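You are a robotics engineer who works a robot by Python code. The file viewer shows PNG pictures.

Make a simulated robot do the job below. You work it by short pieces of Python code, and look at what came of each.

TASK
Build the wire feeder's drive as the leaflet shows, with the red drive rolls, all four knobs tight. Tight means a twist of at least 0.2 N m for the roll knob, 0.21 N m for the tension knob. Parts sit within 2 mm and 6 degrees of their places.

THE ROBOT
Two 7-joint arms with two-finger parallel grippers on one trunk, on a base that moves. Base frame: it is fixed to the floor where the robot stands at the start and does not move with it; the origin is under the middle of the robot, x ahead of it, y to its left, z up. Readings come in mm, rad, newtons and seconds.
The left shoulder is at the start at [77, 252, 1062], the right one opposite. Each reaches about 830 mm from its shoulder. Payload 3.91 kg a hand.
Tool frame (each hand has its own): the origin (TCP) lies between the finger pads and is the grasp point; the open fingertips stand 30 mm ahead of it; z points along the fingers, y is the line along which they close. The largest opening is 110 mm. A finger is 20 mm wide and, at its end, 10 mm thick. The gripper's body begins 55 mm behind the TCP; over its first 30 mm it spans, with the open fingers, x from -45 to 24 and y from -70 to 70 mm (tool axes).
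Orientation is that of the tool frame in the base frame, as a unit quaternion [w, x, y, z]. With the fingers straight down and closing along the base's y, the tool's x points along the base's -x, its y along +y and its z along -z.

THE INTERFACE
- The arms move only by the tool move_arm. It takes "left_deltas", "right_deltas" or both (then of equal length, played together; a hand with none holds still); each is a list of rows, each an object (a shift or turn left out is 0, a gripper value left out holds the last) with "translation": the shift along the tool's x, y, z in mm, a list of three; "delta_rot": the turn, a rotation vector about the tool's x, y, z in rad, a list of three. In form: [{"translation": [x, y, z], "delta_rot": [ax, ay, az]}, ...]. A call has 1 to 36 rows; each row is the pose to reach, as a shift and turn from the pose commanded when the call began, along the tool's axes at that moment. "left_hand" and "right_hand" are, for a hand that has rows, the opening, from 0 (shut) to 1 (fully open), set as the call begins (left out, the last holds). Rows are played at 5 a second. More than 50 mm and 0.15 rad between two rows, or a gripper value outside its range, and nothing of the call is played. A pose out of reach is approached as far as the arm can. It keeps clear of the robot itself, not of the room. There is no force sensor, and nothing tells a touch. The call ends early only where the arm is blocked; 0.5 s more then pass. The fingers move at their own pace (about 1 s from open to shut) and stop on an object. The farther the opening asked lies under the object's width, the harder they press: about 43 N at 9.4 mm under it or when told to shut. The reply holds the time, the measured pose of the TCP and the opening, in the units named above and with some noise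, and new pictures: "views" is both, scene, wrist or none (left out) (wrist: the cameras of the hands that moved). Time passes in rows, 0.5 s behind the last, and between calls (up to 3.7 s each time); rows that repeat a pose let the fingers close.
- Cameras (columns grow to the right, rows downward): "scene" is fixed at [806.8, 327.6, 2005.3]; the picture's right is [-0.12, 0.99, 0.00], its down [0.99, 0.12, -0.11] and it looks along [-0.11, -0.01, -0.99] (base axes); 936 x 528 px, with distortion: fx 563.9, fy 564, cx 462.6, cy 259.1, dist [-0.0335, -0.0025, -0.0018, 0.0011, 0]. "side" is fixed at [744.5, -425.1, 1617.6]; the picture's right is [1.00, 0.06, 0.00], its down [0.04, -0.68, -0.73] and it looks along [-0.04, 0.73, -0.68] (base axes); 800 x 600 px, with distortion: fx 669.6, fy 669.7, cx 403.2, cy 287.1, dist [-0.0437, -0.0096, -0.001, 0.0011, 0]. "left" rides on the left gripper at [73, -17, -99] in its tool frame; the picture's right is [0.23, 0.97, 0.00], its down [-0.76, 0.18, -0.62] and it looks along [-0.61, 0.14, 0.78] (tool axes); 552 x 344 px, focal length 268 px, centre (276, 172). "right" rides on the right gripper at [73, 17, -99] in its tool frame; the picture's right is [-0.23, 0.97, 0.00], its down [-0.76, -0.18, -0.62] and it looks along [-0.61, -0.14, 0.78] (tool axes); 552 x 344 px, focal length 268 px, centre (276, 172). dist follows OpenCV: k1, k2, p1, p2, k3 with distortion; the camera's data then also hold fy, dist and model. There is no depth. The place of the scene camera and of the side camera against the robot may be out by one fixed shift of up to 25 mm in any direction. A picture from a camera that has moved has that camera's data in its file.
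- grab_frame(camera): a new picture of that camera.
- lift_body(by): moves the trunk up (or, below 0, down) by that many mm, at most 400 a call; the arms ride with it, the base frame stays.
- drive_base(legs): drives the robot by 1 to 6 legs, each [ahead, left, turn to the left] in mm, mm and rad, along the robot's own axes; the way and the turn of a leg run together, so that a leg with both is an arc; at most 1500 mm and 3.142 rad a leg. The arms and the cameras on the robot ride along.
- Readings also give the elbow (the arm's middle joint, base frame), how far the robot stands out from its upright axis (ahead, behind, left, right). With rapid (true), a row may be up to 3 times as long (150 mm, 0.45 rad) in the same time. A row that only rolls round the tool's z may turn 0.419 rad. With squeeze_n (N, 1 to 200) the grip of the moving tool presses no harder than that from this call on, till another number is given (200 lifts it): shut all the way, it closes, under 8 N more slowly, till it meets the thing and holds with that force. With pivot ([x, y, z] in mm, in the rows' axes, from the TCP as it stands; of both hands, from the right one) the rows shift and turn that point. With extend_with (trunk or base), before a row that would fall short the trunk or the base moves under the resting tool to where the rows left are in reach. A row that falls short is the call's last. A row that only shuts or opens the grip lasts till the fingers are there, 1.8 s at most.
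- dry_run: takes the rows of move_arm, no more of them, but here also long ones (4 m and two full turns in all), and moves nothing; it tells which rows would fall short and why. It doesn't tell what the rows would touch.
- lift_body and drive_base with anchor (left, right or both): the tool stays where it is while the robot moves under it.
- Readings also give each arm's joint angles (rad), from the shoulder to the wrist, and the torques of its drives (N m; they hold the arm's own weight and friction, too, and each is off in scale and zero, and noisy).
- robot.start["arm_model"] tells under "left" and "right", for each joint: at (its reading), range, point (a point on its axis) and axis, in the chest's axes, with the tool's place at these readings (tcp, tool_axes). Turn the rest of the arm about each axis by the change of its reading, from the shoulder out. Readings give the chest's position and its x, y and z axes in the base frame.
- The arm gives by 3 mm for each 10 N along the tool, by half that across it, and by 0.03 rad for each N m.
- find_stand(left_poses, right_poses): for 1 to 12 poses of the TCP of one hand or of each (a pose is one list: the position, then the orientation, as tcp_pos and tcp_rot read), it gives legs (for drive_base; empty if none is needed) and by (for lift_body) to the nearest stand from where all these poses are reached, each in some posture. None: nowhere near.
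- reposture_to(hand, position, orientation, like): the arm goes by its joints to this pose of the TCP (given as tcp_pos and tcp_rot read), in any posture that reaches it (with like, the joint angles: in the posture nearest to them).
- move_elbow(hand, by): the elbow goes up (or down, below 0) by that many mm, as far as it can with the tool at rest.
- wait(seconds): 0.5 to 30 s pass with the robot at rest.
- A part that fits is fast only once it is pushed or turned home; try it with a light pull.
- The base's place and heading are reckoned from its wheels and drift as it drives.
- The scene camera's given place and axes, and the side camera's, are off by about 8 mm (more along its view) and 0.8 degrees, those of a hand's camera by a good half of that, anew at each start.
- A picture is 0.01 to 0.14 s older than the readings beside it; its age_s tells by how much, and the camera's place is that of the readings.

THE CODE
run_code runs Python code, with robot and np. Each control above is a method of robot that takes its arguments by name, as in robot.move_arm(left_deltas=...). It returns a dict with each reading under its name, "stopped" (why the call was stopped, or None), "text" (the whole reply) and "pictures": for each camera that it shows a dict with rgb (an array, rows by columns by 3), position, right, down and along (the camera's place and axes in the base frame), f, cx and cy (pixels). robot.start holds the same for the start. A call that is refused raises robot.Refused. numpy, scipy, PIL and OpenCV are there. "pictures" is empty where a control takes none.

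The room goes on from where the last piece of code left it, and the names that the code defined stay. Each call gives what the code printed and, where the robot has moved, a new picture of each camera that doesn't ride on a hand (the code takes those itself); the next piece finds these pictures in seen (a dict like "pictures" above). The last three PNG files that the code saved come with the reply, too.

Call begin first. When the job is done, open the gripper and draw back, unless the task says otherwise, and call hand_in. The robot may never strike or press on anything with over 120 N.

Request:
begin()

```text
The code runs in /workdir/runs/start0.
time: 0.0
left_tcp_pos: [395.4, 173.1, 1137.4]
left_tcp_rot: [0.0, -0.002, 1.0, -0.001]
left_gripper_width: 109.9
left_joint angles: [2.543, 0.674, -1.211, 1.899, 2.121, -2.009, 1.412]
left_joint torques: [13.2, -1.86, 6.08, -2.43, 0.04, 0.02, -0.16]
left_elbow: [327.2, 439.3, 1181.0]
right_tcp_pos: [410.8, -133.8, 1105.9]
right_tcp_rot: [0.0, 0.0, 1.0, 0.0]
right_gripper_width: 109.9
right_joint angles: [2.405, 0.553, -1.148, 1.89, -1.138, 2.011, -1.656]
right_joint torques: [23.07, -0.6, 8.36, -2.45, -0.08, -0.02, -0.06]
right_elbow: [360.0, -401.9, 1152.6]
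trunk travel left (down, up): [-325.0, 189.0]
robot x, y, heading: [1.0, -1.4, -0.002]
stands out: [461.0, 311.0, 510.0, 476.0]
chest position: [59.1, 0.7, 1072.0]
chest axes: [[0.8457, 0.0, -0.5337], [0.0, 1.0, 0.0], [0.5337, 0.0, 0.8457]]
at 0 s; pictures: scene, side
```

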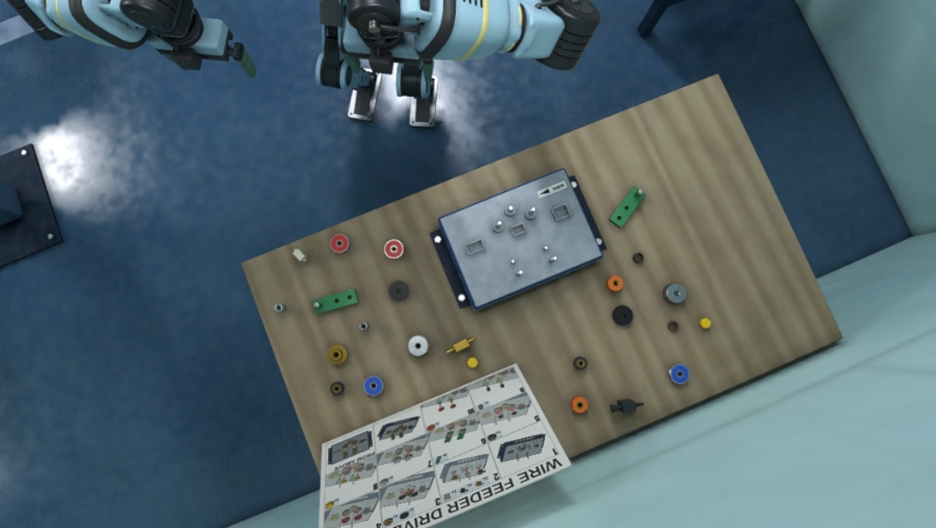

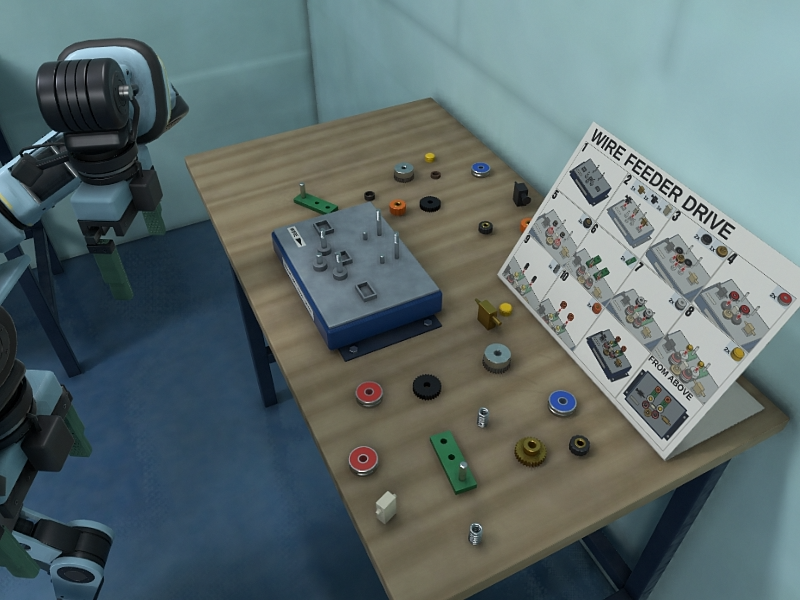

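```python
import numpy as np, cv2, json
from PIL import Image
s=robot.start
for k,v in s.items():
    if k not in('pictures','text'): print(k, v)
for k,p in s['pictures'].items():
    print(k,{a:(b if a!='rgb' else b.shape) for a,b in p.items()})
im=Image.fromarray(s['pictures']['side']['rgb']).crop((490,110,800,470)).resize((1240,1440),Image.LANCZOS); im.save('a.png')
im=Image.fromarray(s['pictures']['scene']['rgb']).crop((230,130,760,450)).resize((1590,960),Image.LANCZOS); im.save('b.png')
```

```text
stopped None
time 0.0
left_tcp_pos [395.4, 173.1, 1137.4]
left_tcp_rot [0.0, -0.002, 1.0, -0.001]
left_gripper_width 109.9
left_joint angles [2.543, 0.674, -1.211, 1.899, 2.121, -2.009, 1.412]
left_joint torques [13.2, -1.86, 6.08, -2.43, 0.04, 0.02, -0.16]
left_elbow [327.2, 439.3, 1181.0]
right_tcp_pos [410.8, -133.8, 1105.9]
right_tcp_rot [0.0, 0.0, 1.0, 0.0]
right_gripper_width 109.9
right_joint angles [2.405, 0.553, -1.148, 1.89, -1.138, 2.011, -1.656]
right_joint torques [23.07, -0.6, 8.36, -2.45, -0.08, -0.02, -0.06]
right_elbow [360.0, -401.9, 1152.6]
trunk travel left (down, up) [-325.0, 189.0]
robot x, y, heading [1.0, -1.4, -0.002]
stands out [461.0, 311.0, 510.0, 476.0]
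chest position [59.1, 0.7, 1072.0]
chest axes [[0.8457, 0.0, -0.5337], [0.0, 1.0, 0.0], [0.5337, 0.0, 0.8457]]
arm_model {'left': {'at': [2.5426, 0.6744, -1.21126, 1.89892, 2.12058, -2.0094, 1.41197], 'range': [[-1.15192, 2.96706], [-0.40143, 2.56563], [-2.56563, 2.56563], [0.03491, 2.51327], [-2.86234, 2.86234], [-2.00713, 2.00713], [-3.00197, 3.00197]], 'point': [[20.0, 182.0, 0.0], [20.0, 252.0, 0.0], [64.0, 314.3, 64.4], [167.7, 437.9, 235.1], [170.3, 360.7, 303.0], [148.3, 174.1, 394.3], [177.7, 174.1, 347.7]], 'axis': [[0.0, -1.0, 0.0], [-0.8259, 0.0, 0.5637], [-0.4403, -0.6244, -0.6451], [0.897, -0.2748, -0.3463], [0.105, 0.8934, -0.4369], [-0.8348, -0.1596, -0.5269], [-0.5338, 0.001, 0.8456]], 'slides': [False, False, False, False, False, False, False], 'tcp': [249.8, 173.9, 233.6], 'tool_axes': [[-0.8456, -0.0015, -0.5338], [-0.0007, 1.0, -0.0017], [0.5338, -0.001, -0.8456]]}, 'right': {'at': [2.40471, 0.55275, -1.14878, 1.88932, -1.13743, 2.00992, -1.65614], 'range': [[-1.15192, 2.96706], [-0.40143, 2.56563], [-2.56563, 2.56563], [0.03491, 2.51327], [-2.86234, 2.86234], [-2.00713, 2.00713], [-3.00197, 3.00197]], 'point': [[20.0, -182.0, 0.0], [20.0, -252.0, 0.0], [77.1, -304.4, 62.9], [210.9, -403.4, 228.7], [211.5, -322.4, 291.9], [177.7, -134.1, 375.7], [207.1, -134.0, 329.2]], 'axis': [[0.0, -1.0, 0.0], [0.7405, 0.0, -0.672], [0.572, -0.525, 0.6303], [-0.8201, -0.3487, 0.4538], [-0.1616, 0.9018, 0.4008], [-0.8426, 0.0853, -0.5317], [0.5336, 0.0, -0.8457]], 'slides': [False, False, False, False, False, False, False], 'tcp': [279.1, -134.0, 215.0], 'tool_axes': [[-0.8457, 0.0001, -0.5336], [0.0, 1.0, 0.0001], [0.5336, 0.0, -0.8457]]}}
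scene {'position': array([ 806.8,  327.6, 2005.3]), 'right': array([-0.1176,  0.9931,  0.    ]), 'down': array([ 0.9872,  0.117 , -0.1083]), 'along': array([-0.1075, -0.0127, -0.9941]), 'f': 563.9, 'cx': 462.6, 'cy': 259.1, 'fy': 564.0, 'dist': array([-0.0335, -0.0025, -0.0018,  0.0011,  0.    ]), 'model': 'radial', 'age_s': 0.016, 'rgb': (528, 936, 3)}
right {'position': array([ 337.1, -116.8, 1204.5]), 'right': array([ 2.269e-01,  9.739e-01, -4.000e-04]), 'down': array([ 0.7617, -0.1773,  0.6233]), 'along': array([ 0.607 , -0.1417, -0.782 ]), 'f': 267.7, 'cx': 276.0, 'cy': 172.0, 'age_s': 0.046, 'rgb': (344, 552, 3)}
left {'position': array([ 322.9,  157.8, 1235.2]), 'right': array([-0.2276,  0.9737, -0.0011]), 'down': array([0.7616, 0.1788, 0.623 ]), 'along': array([ 0.6068,  0.1409, -0.7823]), 'f': 267.7, 'cx': 276.0, 'cy': 172.0, 'age_s': 0.017, 'rgb': (344, 552, 3)}
side {'position': array([ 744.5, -425.1, 1617.6]), 'right': array([0.9984, 0.0572, 0.    ]), 'down': array([ 0.0388, -0.6779, -0.7341]), 'along': array([-0.042 ,  0.7329, -0.6791]), 'f': 669.6, 'cx': 403.2, 'cy': 287.1, 'fy': 669.7, 'dist': array([-0.0437, -0.0096, -0.001 ,  0.0011,  0.    ]), 'model': 'radial', 'age_s': 0.052, 'rgb': (600, 800, 3)}
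at 0 s; pictures: a.png, b.png
```

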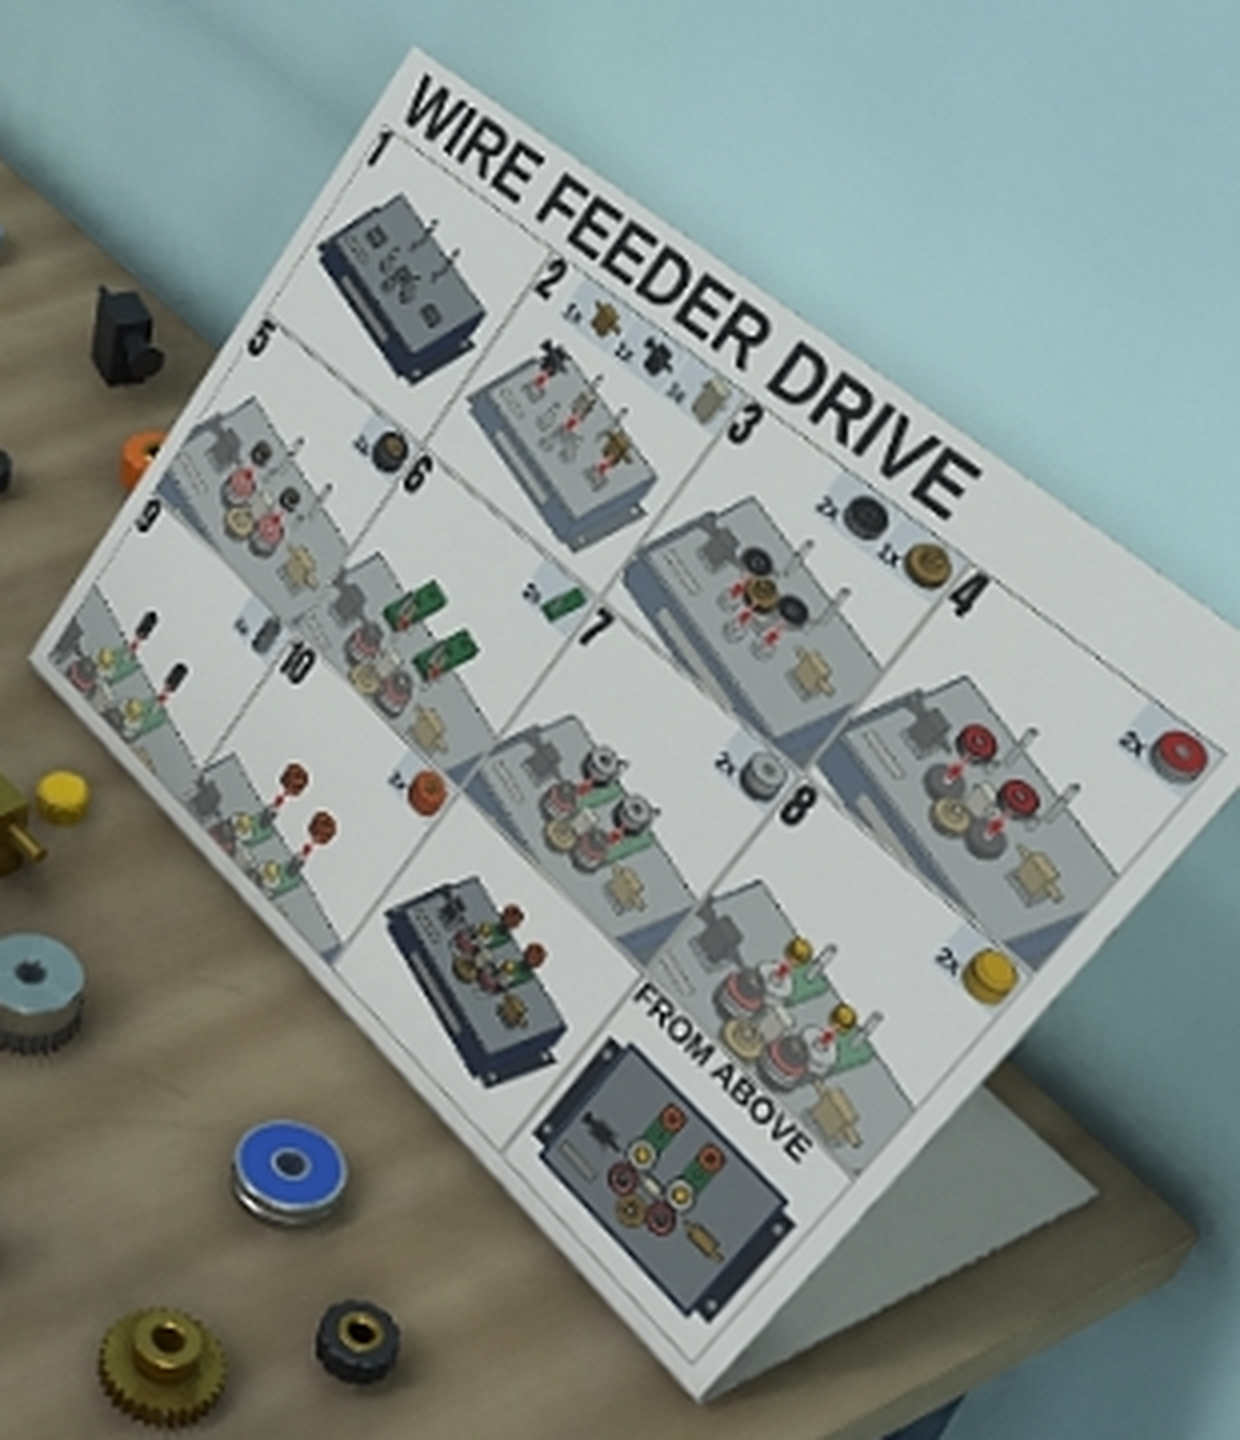

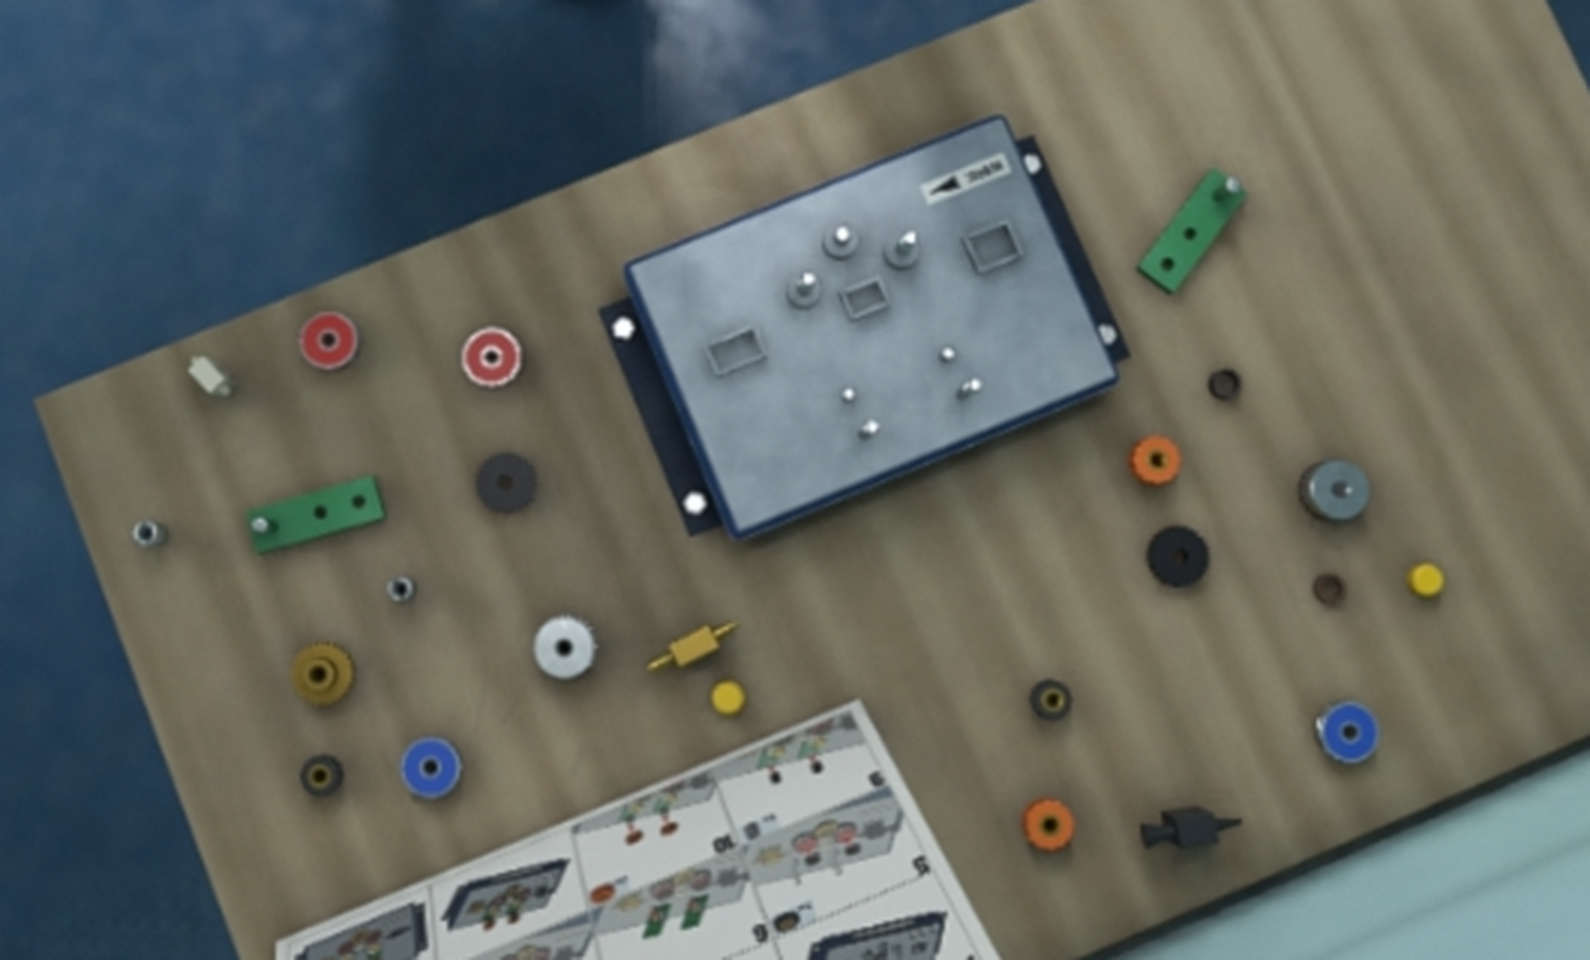

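```python
from scipy.spatial.transform import Rotation as Rot
from scipy.optimize import least_squares
np.set_printoptions(precision=2,suppress=True,linewidth=160)
def camR(p): return np.array([p['right'],p['down'],p['along']],float).T
def ray(p,u,v):
    fy=p.get('fy',p['f'])
    if 'dist' in p and p['dist'] is not None:
        K=np.array([[p['f'],0,p['cx']],[0,fy,p['cy']],[0,0,1]])
        x,y=cv2.undistortPoints(np.array([[[u,v]]],float),K,np.array(p['dist'],float))[0,0]
    else: x,y=(u-p['cx'])/p['f'],(v-p['cy'])/fy
    d=camR(p)@np.array([x,y,1.]); return np.array(p['position'],float),d/np.linalg.norm(d)
def proj(p,X):
    X=np.atleast_2d(np.array(X,float)); c=(X-np.array(p['position']))@camR(p)
    x,y=c[:,0]/c[:,2],c[:,1]/c[:,2]
    if 'dist' in p and p['dist'] is not None:
        k1,k2,p1,p2,k3=p['dist']; r2=x*x+y*y; g=1+k1*r2+k2*r2**2+k3*r2**3
        x,y=x*g+2*p1*x*y+p2*(r2+2*x*x), y*g+p1*(r2+2*y*y)+2*p2*x*y
    return np.c_[x*p['f']+p['cx'],y*p.get('fy',p['f'])+p['cy']]
def onz(p,u,v,z):
    o,d=ray(p,u,v); return o+d*(z-o[2])/d[2]
def tri(obs):
    A=np.zeros((3,3));b=np.zeros(3)
    for p,u,v in obs:
        o,d=ray(p,u,v);M=np.eye(3)-np.outer(d,d);A+=M;b+=M@o
    X=np.linalg.solve(A,b)
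    return X,[float(np.round(np.linalg.norm(proj(p,X)[0]-[u,v]),1)) for p,u,v in obs]
S0=s['pictures']['scene'];D0=s['pictures']['side']
pts={'tab1':((718,74),(185,158)),'tab2':((843,339),(430,97)),'red1':((339.5,243),(363,458)),'red2':((394,249),(369,391)),'blue1':((373.5,386),(562,401)),'blue2':((680,374),(481,168)),
'leafBL':((516,363),(497,274)),'leafTL':((571,464),(594,122)),'leafBR':((322,444),(665,459)),'shaftA':((532.5,209.5),(323,232)),'plateCorner':((441,218),(330,331)),'platec2':((564,170),(274,231))}
for k,(a,b) in pts.items(): print(k,*tri([(S0,*a),(D0,*b)]))
for k,uv in {'tabc':(242,263)}.items(): print(onz(S0,*uv,850))
Image.fromarray(np.vstack([s['pictures']['left']['rgb'],s['pictures']['right']['rgb']])).save('a.png')
```

```text
tab1 [195.51 824.05 822.19] [4.0, 4.1]
tab2 [ 738.57 1123.72  832.1 ] [7.5, 6.4]
red1 [672.07  58.34 862.34] [3.8, 6.1]
red2 [670.07 170.81 859.87] [4.2, 6.1]
blue1 [946.17 167.72 861.32] [5.8, 8.3]
blue2 [850.93 779.   849.81] [6.1, 5.9]
leafBL [868.05 445.91 849.68] [5.6, 6.6]
leafTL [ 997.23  522.18 1105.16] [7.1, 7.1]
leafBR [1072.46   81.1   857.99] [5.9, 8.9]
shaftA [571.1  436.26 934.64] [4.3, 5.1]
plateCorner [601.61 260.09 886.1 ] [3.2, 4.4]
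platec2 [471.19 496.35 885.12] [4.4, 5.1]
[ 744.04 -140.3   850.  ]
at 0 s; pictures: a.png
```

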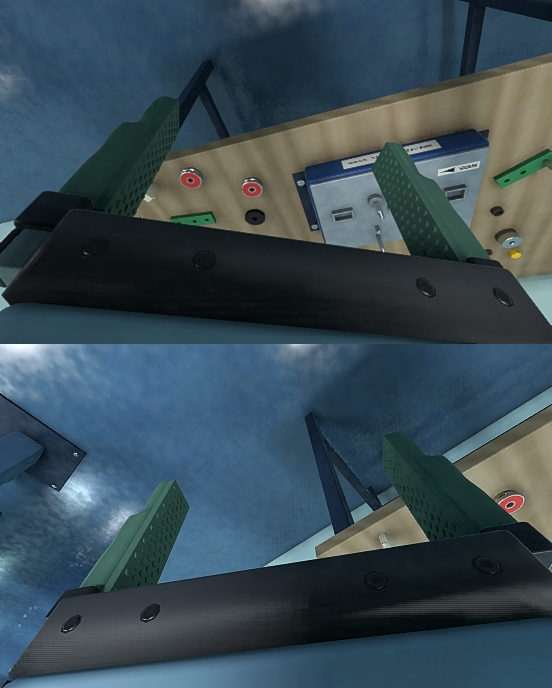

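```python
r=robot.drive_base(legs=[[0,0,0.517],[150,30,0]])
print(r['text'])
p=robot.grab_frame(camera='left'); print(p.keys()); 
L=p['pictures']['left']; R_=robot.grab_frame(camera='right')['pictures']['right']
Image.fromarray(np.vstack([L['rgb'],R_['rgb']])).save('a.png')
```

```text
time: 3.2
left_tcp_pos: [377.4, 441.3, 1136.1]
left_tcp_rot: [0.001, -0.25, 0.968, 0.0]
left_gripper_width: 109.9
left_joint angles: [2.543, 0.674, -1.211, 1.899, 2.121, -2.009, 1.412]
left_joint torques: [13.14, -1.53, 6.51, -2.53, 0.11, 0.06, -0.14]
left_elbow: [190.0, 638.5, 1183.3]
right_tcp_pos: [539.6, 178.6, 1104.9]
right_tcp_rot: [0.002, -0.25, 0.968, 0.001]
right_gripper_width: 109.9
right_joint angles: [2.405, 0.553, -1.148, 1.89, -1.138, 2.011, -1.656]
right_joint torques: [22.79, -0.36, 8.31, -2.59, -0.03, -0.05, -0.09]
right_elbow: [625.4, -81.5, 1154.0]
trunk travel left (down, up): [-325.0, 189.0]
robot x, y, heading: [114.5, 94.2, 0.5]
stands out: [462.0, 311.0, 510.0, 476.0]
chest position: [168.2, 126.4, 1073.4]
chest axes: [[0.74, 0.4086, -0.5343], [-0.4834, 0.8754, -0.0001], [0.4677, 0.2584, 0.8453]]
dict_keys(['stopped', 'text', 'taken', 'pictures'])
at 3 s; pictures: scene, side, a.png
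```

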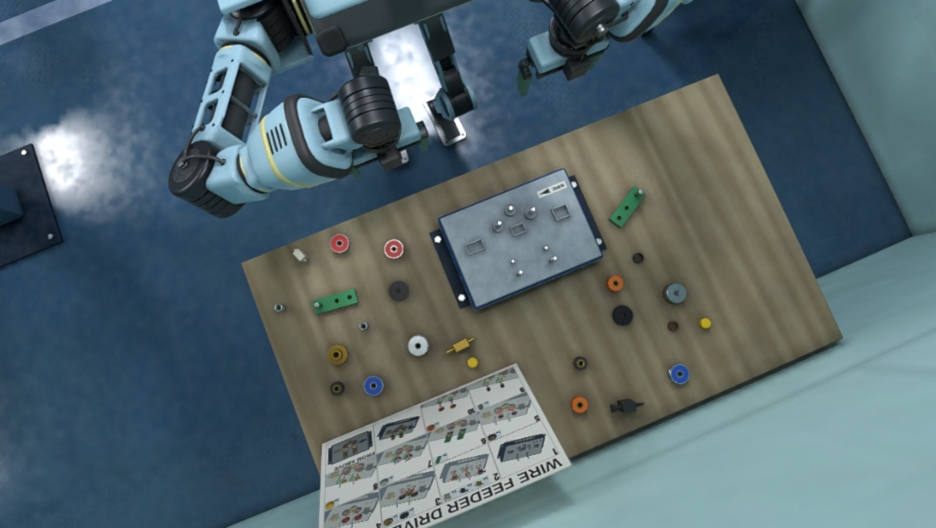

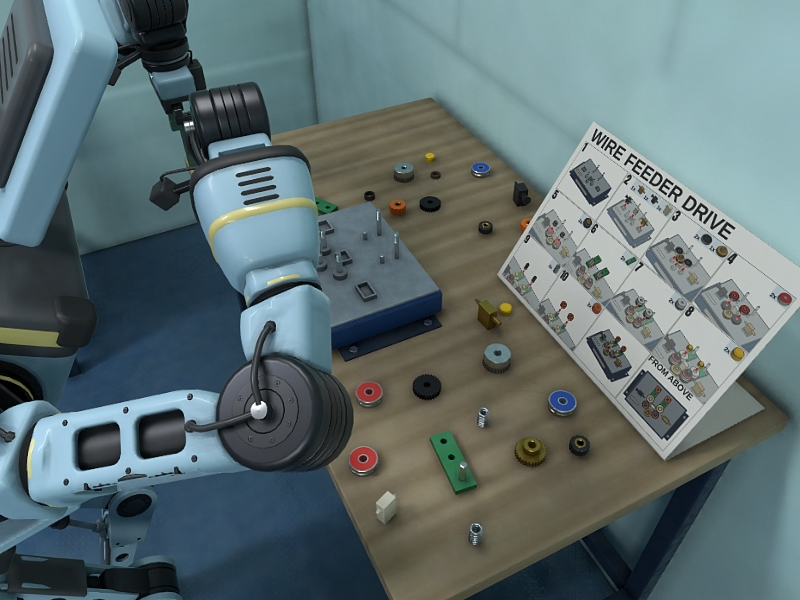

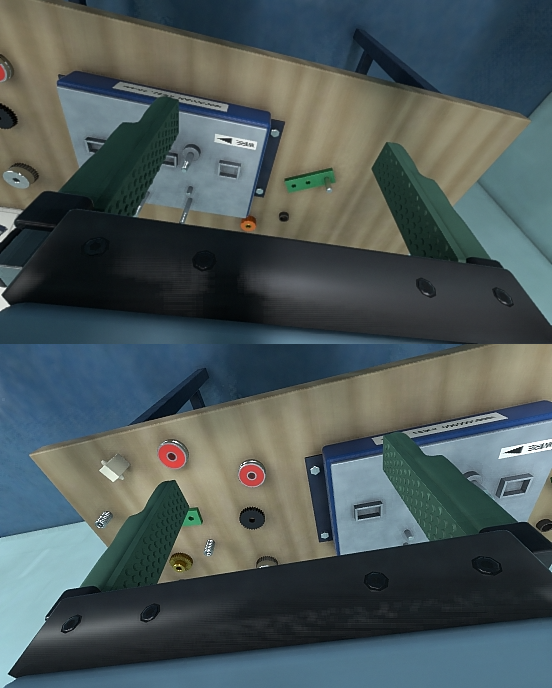

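```python
Image.fromarray(seen['scene']['rgb']).crop((200,0,600,220)).resize((1600,880),Image.LANCZOS).save('a.png')
Image.fromarray(seen['side']['rgb']).crop((0,150,300,600)).resize((900,1350),Image.LANCZOS).save('b.png')
for i in range(4):
    r=robot.wait(seconds=0.5); print(r['left_tcp_pos'],r['left_tcp_rot'],r['right_tcp_pos'],r['right_tcp_rot'],r['chest position'],r['robot x, y, heading'])
for i in range(3):
    p=robot.grab_frame(camera='left'); q=p['pictures']['left']; print(q['position'].tolist(),q['right'].tolist(),q['along'].tolist())
print(p['text'],p['taken'])
print(tri([(seen['scene'],325,55),(seen['side'],95,315)]))
```

```text
[377.2, 441.2, 1136.4] [0.001, -0.25, 0.968, 0.0] [539.4, 178.4, 1105.1] [0.002, -0.25, 0.968, 0.001] [168.0, 126.3, 1073.4] [114.9, 94.5, 0.5]
[377.1, 441.2, 1136.5] [0.001, -0.25, 0.968, 0.0] [539.3, 178.4, 1105.2] [0.002, -0.25, 0.968, 0.001] [167.9, 126.2, 1073.4] [114.9, 94.5, 0.5]
[377.1, 441.1, 1136.5] [0.001, -0.25, 0.968, 0.0] [539.3, 178.4, 1105.2] [0.002, -0.25, 0.968, 0.001] [167.9, 126.2, 1073.4] [114.9, 94.5, 0.5]
[377.1, 441.1, 1136.5] [0.001, -0.25, 0.968, 0.0] [539.3, 178.4, 1105.2] [0.002, -0.25, 0.968, 0.001] [167.9, 126.2, 1073.4] [114.9, 94.5, 0.5]
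[321.4, 391.7, 1235.2] [-0.6699, 0.7425, -0.0022] [0.4633, 0.4156, -0.7827]
[321.4, 391.7, 1235.2] [-0.6699, 0.7425, -0.0022] [0.4633, 0.4156, -0.7827]
[321.4, 391.7, 1235.2] [-0.6699, 0.7425, -0.0022] [0.4633, 0.4156, -0.7827]
taken 
(array([ 396.03,   48.54, 1119.87]), [3.0, 4.7])
at 5 s; pictures: scene, side, a.png, b.png
```

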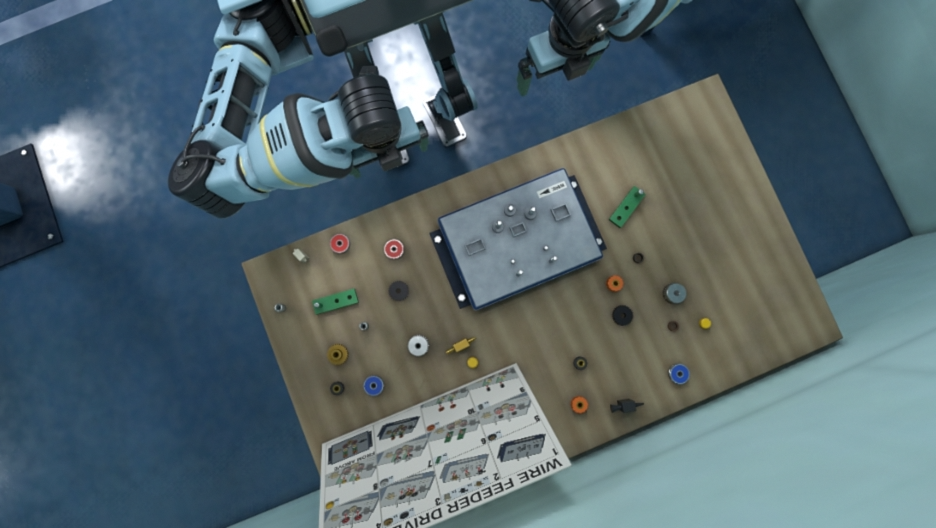

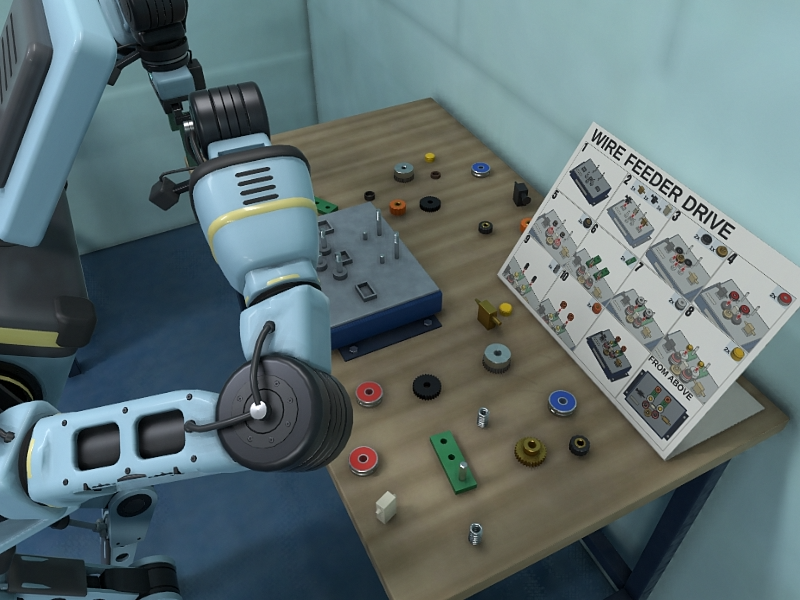

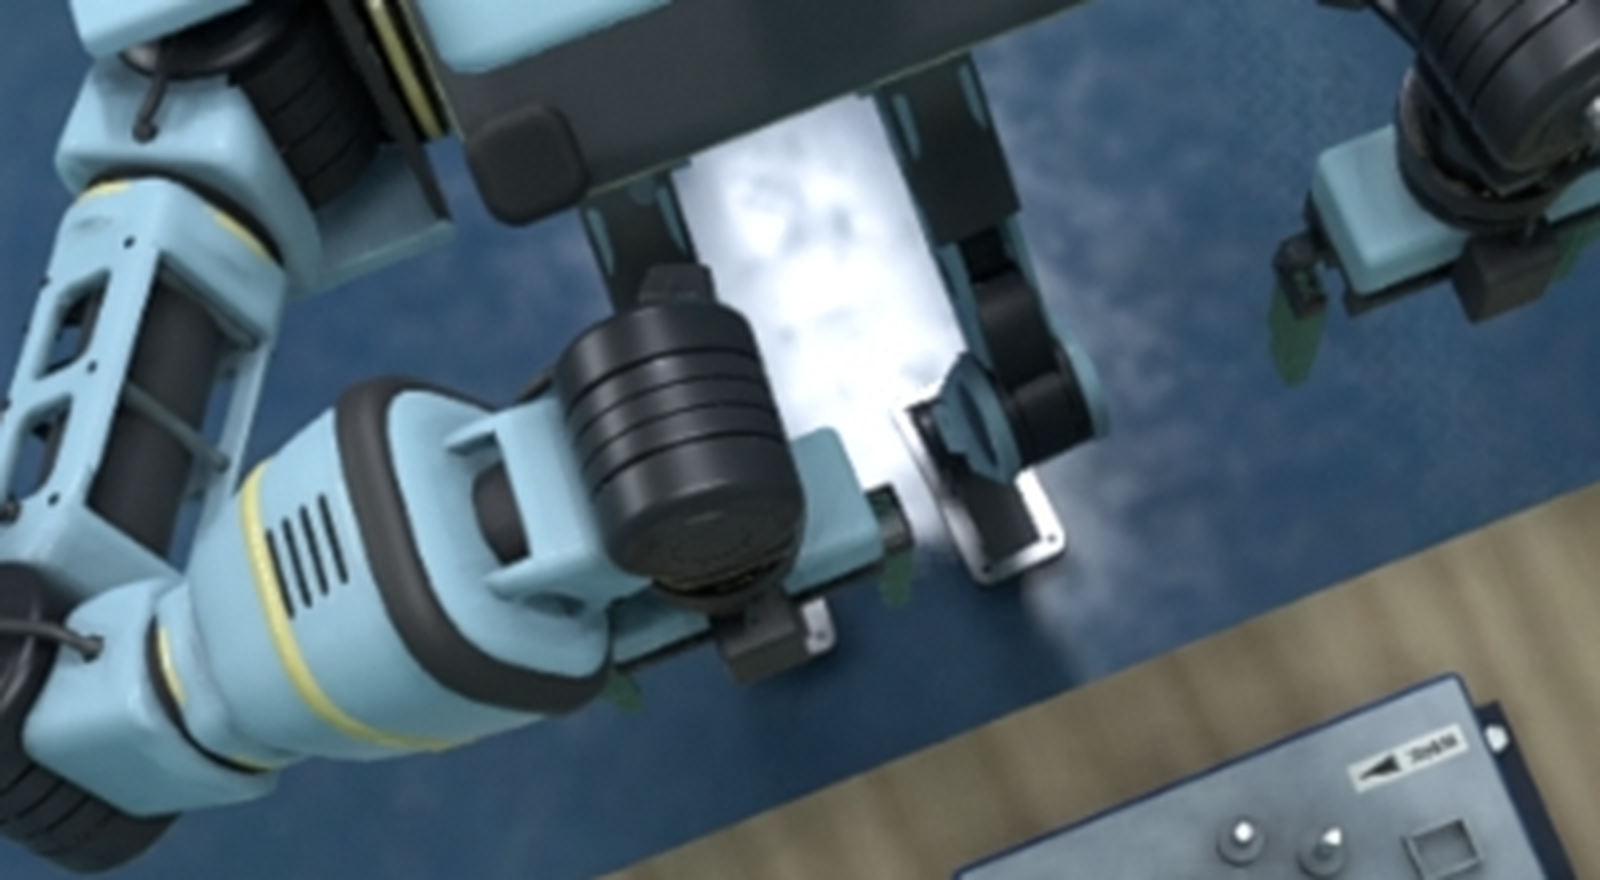

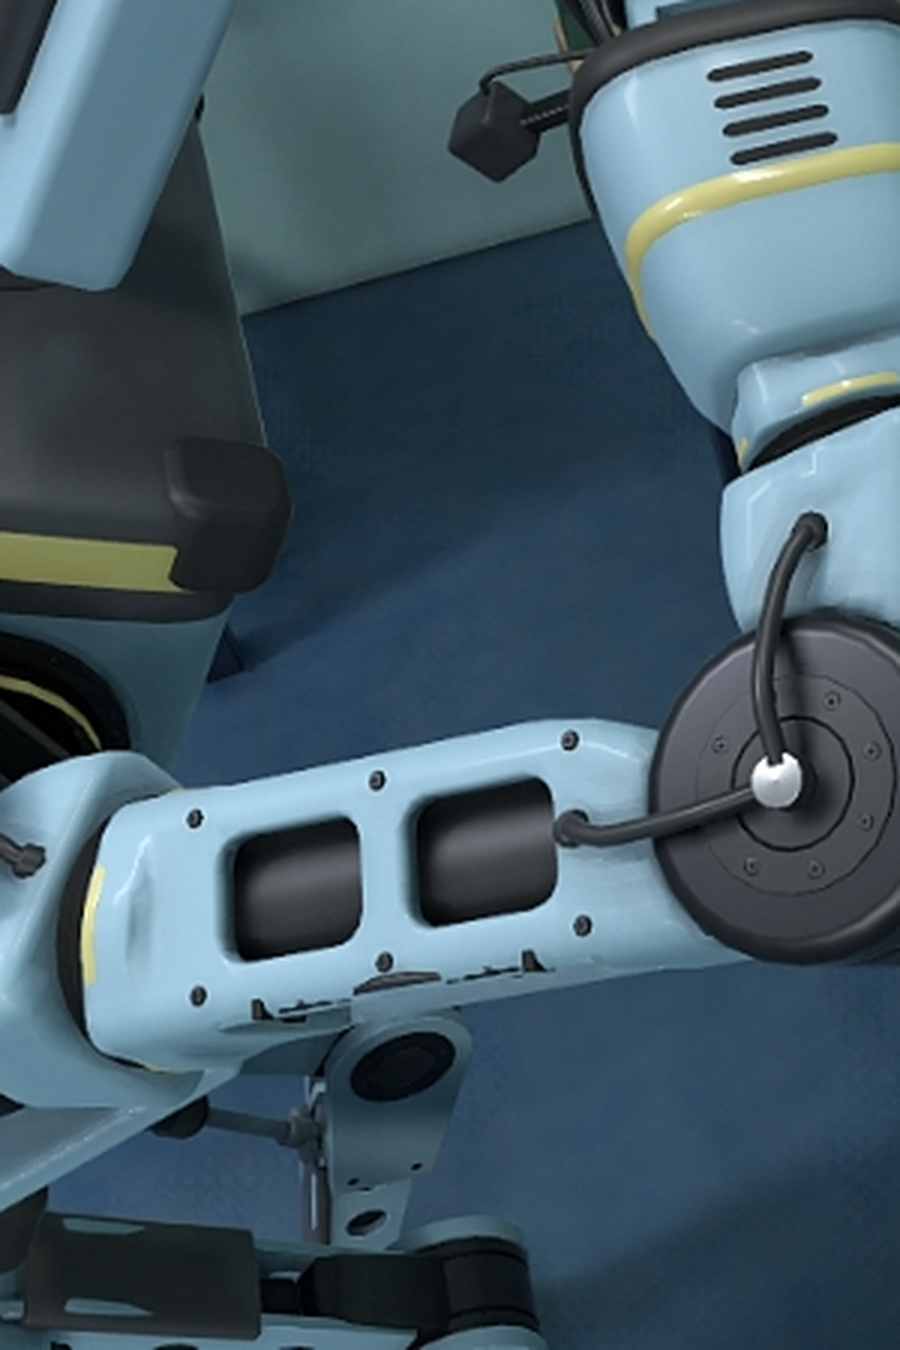

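```python
TH=0.505
RT=Rot.from_euler('z',TH).as_matrix()
def B(p): return RT@np.array(p,float)      # table frame -> base
def T(p): return RT.T@np.array(p,float)
last=r
def qR(q): return Rot.from_quat([q[1],q[2],q[3],q[0]]).as_matrix()
def Rq(R):
    q=Rot.from_matrix(R).as_quat(); return [float(q[3]),float(q[0]),float(q[1]),float(q[2])]
def pose(h):  # in table frame
    return T(last[h+'_tcp_pos']), RT.T@qR(last[h+'_tcp_rot'])
RD=np.diag([-1.,1,-1])
def Rz(a): return Rot.from_euler('z',a,degrees=True).as_matrix()
def Ry(a): return Rot.from_euler('y',a,degrees=True).as_matrix()
def Rx(a): return Rot.from_euler('x',a,degrees=True).as_matrix()
def Rdown(yaw=0,pitch=0): # pitch>0: fingers lean away from the camera side (forward at yaw 0)
    return Rz(yaw)@Ry(-pitch)@RD
def upd(r):
    global last
    if 'left_tcp_pos' in r: last=r
    if r.get('stopped'): print('STOPPED:',r['stopped'])
    return r
def mkrows(p0,R0,wps,step=35,ang=0.12):
    rows=[];pc,Rc=p0,R0
    for p,R in wps:
        p=np.array(p,float); R=Rc if R is None else R
        rv=Rot.from_matrix(Rc.T@R).as_rotvec()
        n=int(max(1,np.ceil(np.linalg.norm(p-pc)/step),np.ceil(np.linalg.norm(rv)/ang)))
        for i in range(1,n+1):
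            rows.append((pc+(p-pc)*i/n, Rc@Rot.from_rotvec(rv*i/n).as_matrix()))
        pc,Rc=p,R
    return rows
def rel(p0,R0,rows):
    return [{'translation':(R0.T@(p-p0)).tolist(),'delta_rot':Rot.from_matrix(R0.T@R).as_rotvec().tolist()} for p,R in rows]
def path(h,wps,step=35,ang=0.12,grip=None,**kw):
    p0,R0=pose(h); rows=mkrows(p0,R0,wps,step,ang)
    while rows:
        n=min(36,len(rows))
        while n>1 and max(np.linalg.norm(Rot.from_matrix(R0.T@R).as_rotvec()) for p,R in rows[:n])>2.8: n-=1
        a={h+'_deltas':rel(p0,R0,rows[:n])}
        if grip is not None: a[h+'_hand']=grip
        r=upd(robot.move_arm(**a,**kw))
        if r['stopped']: return r
        p0,R0=rows[n-1]; rows=rows[n:]
    return r
def go(h,p,R=None,**kw): return path(h,[(p,R)],**kw)
def dry(h,wps):
    p0,R0=pose(h); rows=mkrows(p0,R0,wps,150,0.4)
    return robot.dry_run(**{h+'_deltas':rel(p0,R0,rows)})['text']
def st(h=None):
    for k in ([h] if h else ['left','right']):
        p,R=pose(k); e=Rot.from_matrix(R@RD).as_euler('ZYX',degrees=True)
        print(k,p,'ypr',e,'w',last[k+'_gripper_width'],'q',np.array(last[k+'_joint angles']),'elb',T(last[k+'_elbow']))
    x,y,hd=last['robot x, y, heading']; print('base',T([x,y,0])[:2],hd,'chest',T(last['chest position']))
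CAM0={'left':(np.array([73.,-17,-99]),None),'right':(np.array([73.,17,-99]),None)}
for h in CAM0:
    pp=s['pictures'][h]; Rt=qR(s[h+'_tcp_rot']); print(h,Rt.T@(pp['position']-np.array(s[h+'_tcp_pos'])),(Rt.T@camR(pp)).round(4).tolist())
r=upd(robot.drive_base(legs=[[190,-80,0]])); st()
print(r['stands out'])
```

```text
left [ 72.56 -15.21 -97.77] [[0.2237, -0.7623, -0.6074], [0.9746, 0.1745, 0.14], [-0.0008, -0.6234, 0.782]]
right [ 73.7  17.  -98.6] [[-0.2269, -0.7617, -0.607], [0.9739, -0.1773, -0.1417], [0.0004, -0.6233, 0.782]]
left [ 737.43  124.8  1136.4 ] ypr [ 0.03 -0.14  0.08] w 109.9 q [ 2.54  0.67 -1.21  1.9   2.12 -2.01  1.41] elb [ 668.41  389.77 1185.8 ]
right [ 751.39 -183.54 1105.  ] ypr [ 0.03 -0.25  0.05] w 109.9 q [ 2.4   0.55 -1.15  1.89 -1.14  2.01 -1.66] elb [ 699.58 -453.58 1154.9 ]
base [341.85 -52.55] 0.501 chest [ 400.63  -48.94 1072.1 ]
[462.0, 311.0, 510.0, 476.0]
at 7 s; pictures: scene, side
```

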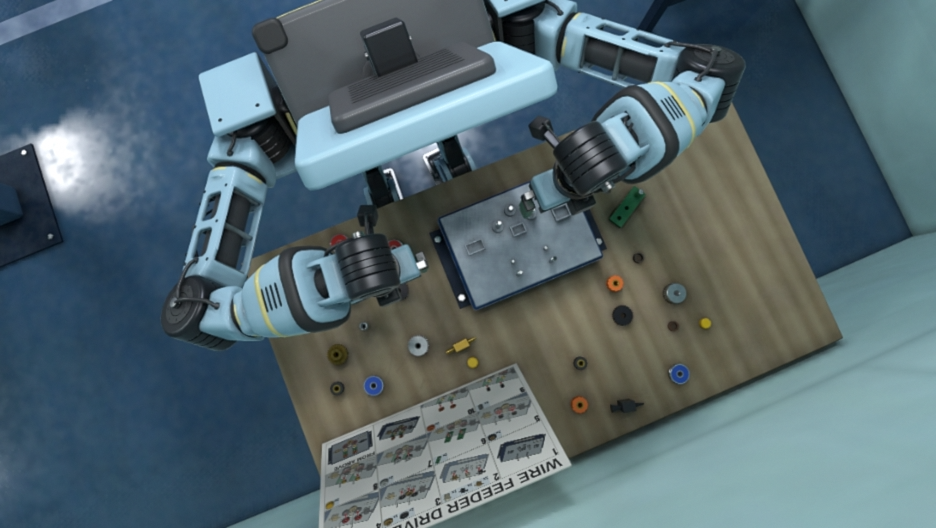

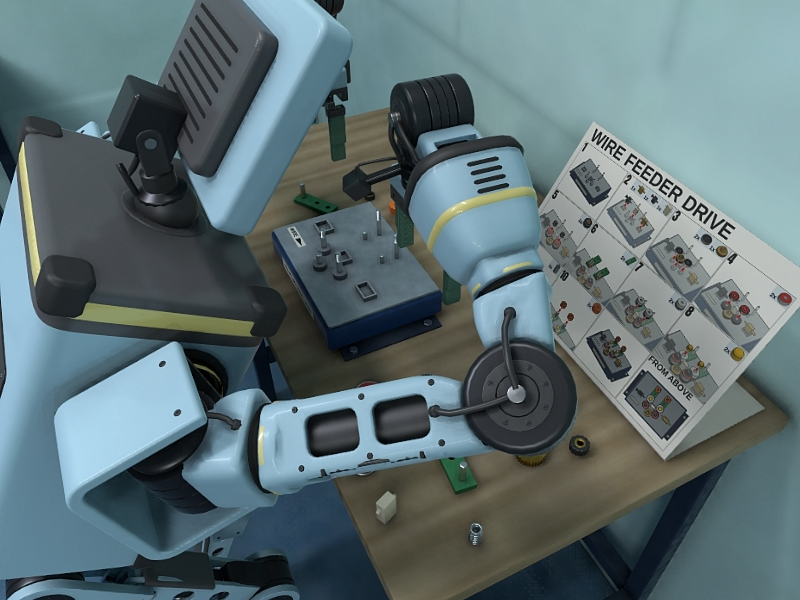

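```python
CAMP={'left':np.array([73.,-17,-99]),'right':np.array([73.,17,-99])}
CAMR={'left':np.array([[0.2269,-0.7617,-0.607],[0.9739,0.1773,0.1417],[0.0,-0.6233,0.782]]),'right':np.array([[-0.2269,-0.7617,-0.607],[0.9739,-0.1773,-0.1417],[0.0,-0.6233,0.782]])}
def lookpose(h,X,R,dist,uv=(276,110)):
    d=np.array([(uv[0]-276)/267.7,(uv[1]-172)/267.7,1]); d/=np.linalg.norm(d)
    return np.array(X,float)-R@(CAMR[h]@d*dist+CAMP[h])
PICS=[]
def snap(h,tag='',n=1):
    ims=[]
    for i in range(n):
        p=robot.grab_frame(camera=h)['pictures'][h]; ims.append(p['rgb'].astype(np.float32))
    p=dict(p); p['rgb']=np.clip(np.mean(ims,0)+0.5,0,255).astype(np.uint8); p['hand']=h; p['tag']=tag; p['base']=list(last['robot x, y, heading']); p['w']=last.get(h+'_gripper_width')
    for k in('position','right','down','along'): p[k]=T(p[k])
    p['id']=len(PICS); PICS.append(p); return p
def show(p,name='a.png',sc=2.5,box=None,flip=False):
    im=Image.fromarray(p['rgb'] if isinstance(p,dict) else p)
    if box: im=im.crop(box)
    im=im.resize((int(im.width*sc),int(im.height*sc)),Image.BICUBIC)
    if flip: im=im.rotate(180)
    im.save(name)
LBL=T([868,446,850]);LBR=T([1072,81,852]);LTL=T([997,522,1105]);print(LBL,LBR,LTL)
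def leaf(u,v): return LTL+(LBR-LBL)*u+(LBL-LTL)*v
R=Rdown(13,35)
p=lookpose('right',leaf(0.5,0.5),R,290); print(p)
print(dry('right',[(p,R)]))
go('right',p,R); st('right')
P=snap('right',n=3); show(P,flip=True)
```

```text
[975.43 -29.62 850.  ] [ 977.38 -447.75  852.  ] [1125.1   -25.51 1105.  ]
[ 918.9  -255.45 1083.88]
every row is in reach
right [ 917.93 -252.07 1084.2 ] ypr [ 12.88 -34.65   0.09] w 109.9 q [ 2.38  0.81 -1.35  1.85 -1.74  1.49 -2.32] elb [ 656.9  -523.34 1133.8 ]
base [342.2  -52.74] 0.501 chest [ 400.55  -47.64 1074.4 ]
at 9 s; pictures: scene, side, a.png
```

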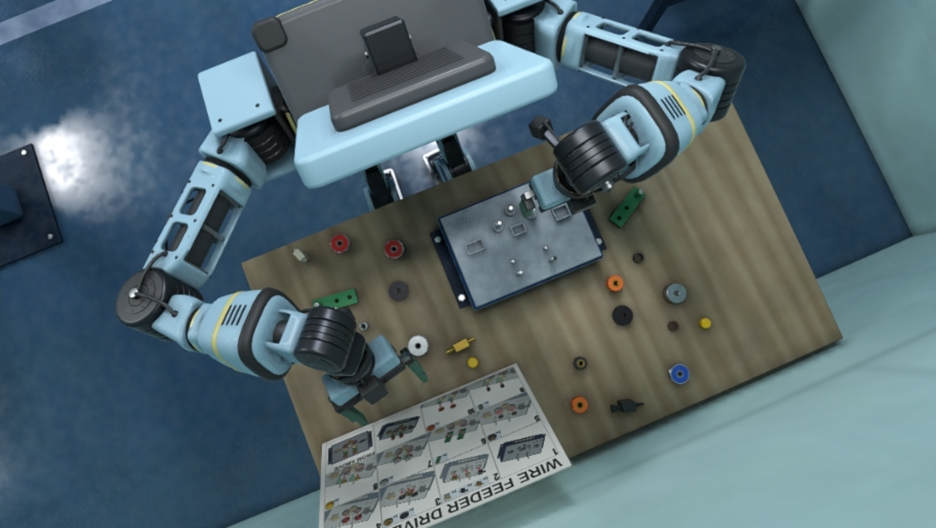

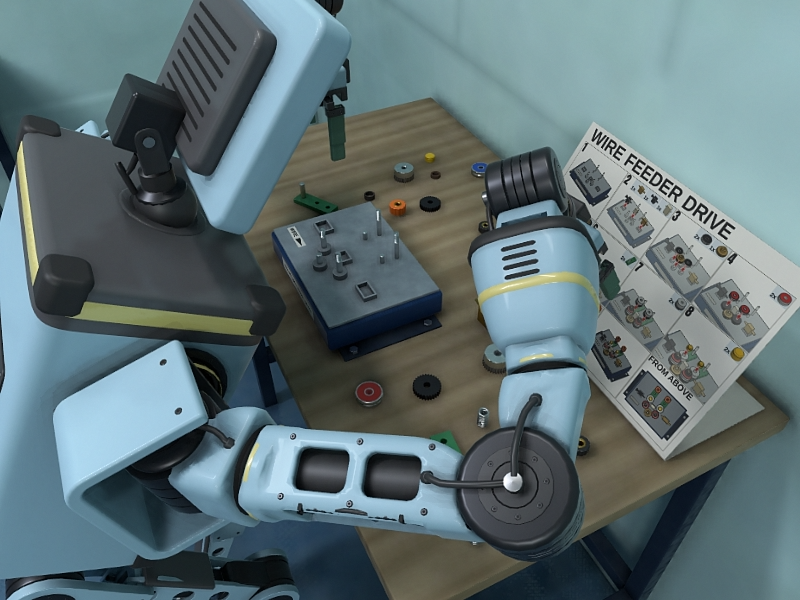

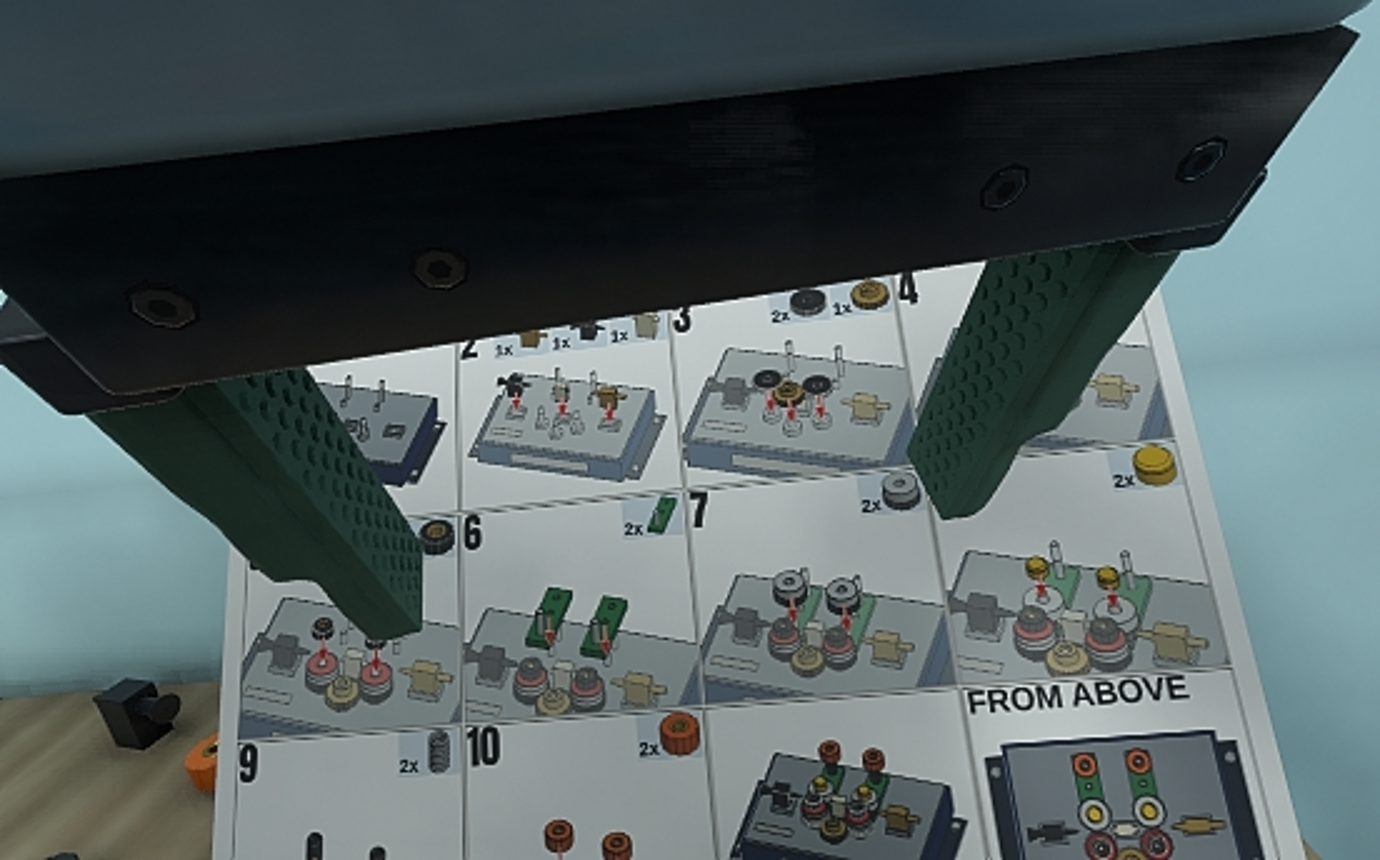

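```python
ln=np.cross(LBR-LBL,LTL-LBL); ln/=np.linalg.norm(ln); print(ln)
def toolpts(p,R,w=110):
    P=[[x,y,30] for x in(-10,10) for y in(-w/2-10,w/2+10)]+[[x,y,z] for x in(-45,24) for y in(-70,70) for z in(-55,-85)]+[[90,0,-85]]
    return p+np.array(P)@R.T
def panel(P,u0,v0,u1,v1,W=700):
    H=int(W*(v1-v0)*295/((u1-u0)*418))
    src=proj(P,[leaf(u0,v0),leaf(u1,v0),leaf(u1,v1),leaf(u0,v1)]).astype(np.float32)
    M=cv2.getPerspectiveTransform(src,np.float32([[0,0],[W,0],[W,H],[0,H]]))
    return cv2.warpPerspective(P['rgb'],M,(W,H),flags=cv2.INTER_CUBIC)
LP={}
R=Rdown(8,35)
for name,u,v in [('2',0.38,0.26),('3',0.62,0.26),('4',0.85,0.26)]:
    p=lookpose('right',leaf(u,v),R,195,(276,90)); c=((toolpts(p,R)-LBL)@ln).min(); print(p,c)
    if c>30:
        go('right',p,R); LP[name]=snap('right',n=4); show(LP[name],'p%s.png'%name,4,(130,0,420,200),True)
st('right')
```

```text
[-0.86 -0.    0.51]
[1042.92 -192.37 1108.87] 34.1642472662404
[1043.38 -292.72 1109.35] 34.1642472662405
[1043.83 -388.89 1109.81] 34.16424726624034
right [1043.98 -388.25 1107.6 ] ypr [  8.1  -34.6   -0.05] w 109.9 q [ 2.37  0.73 -1.33  1.18 -1.74  1.43 -2.84] elb [ 674.3  -499.93 1132.7 ]
base [342.29 -52.79] 0.501 chest [ 400.68  -47.82 1074.4 ]
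at 13 s; pictures: scene, side, p2.png, p3.png, p4.png
```

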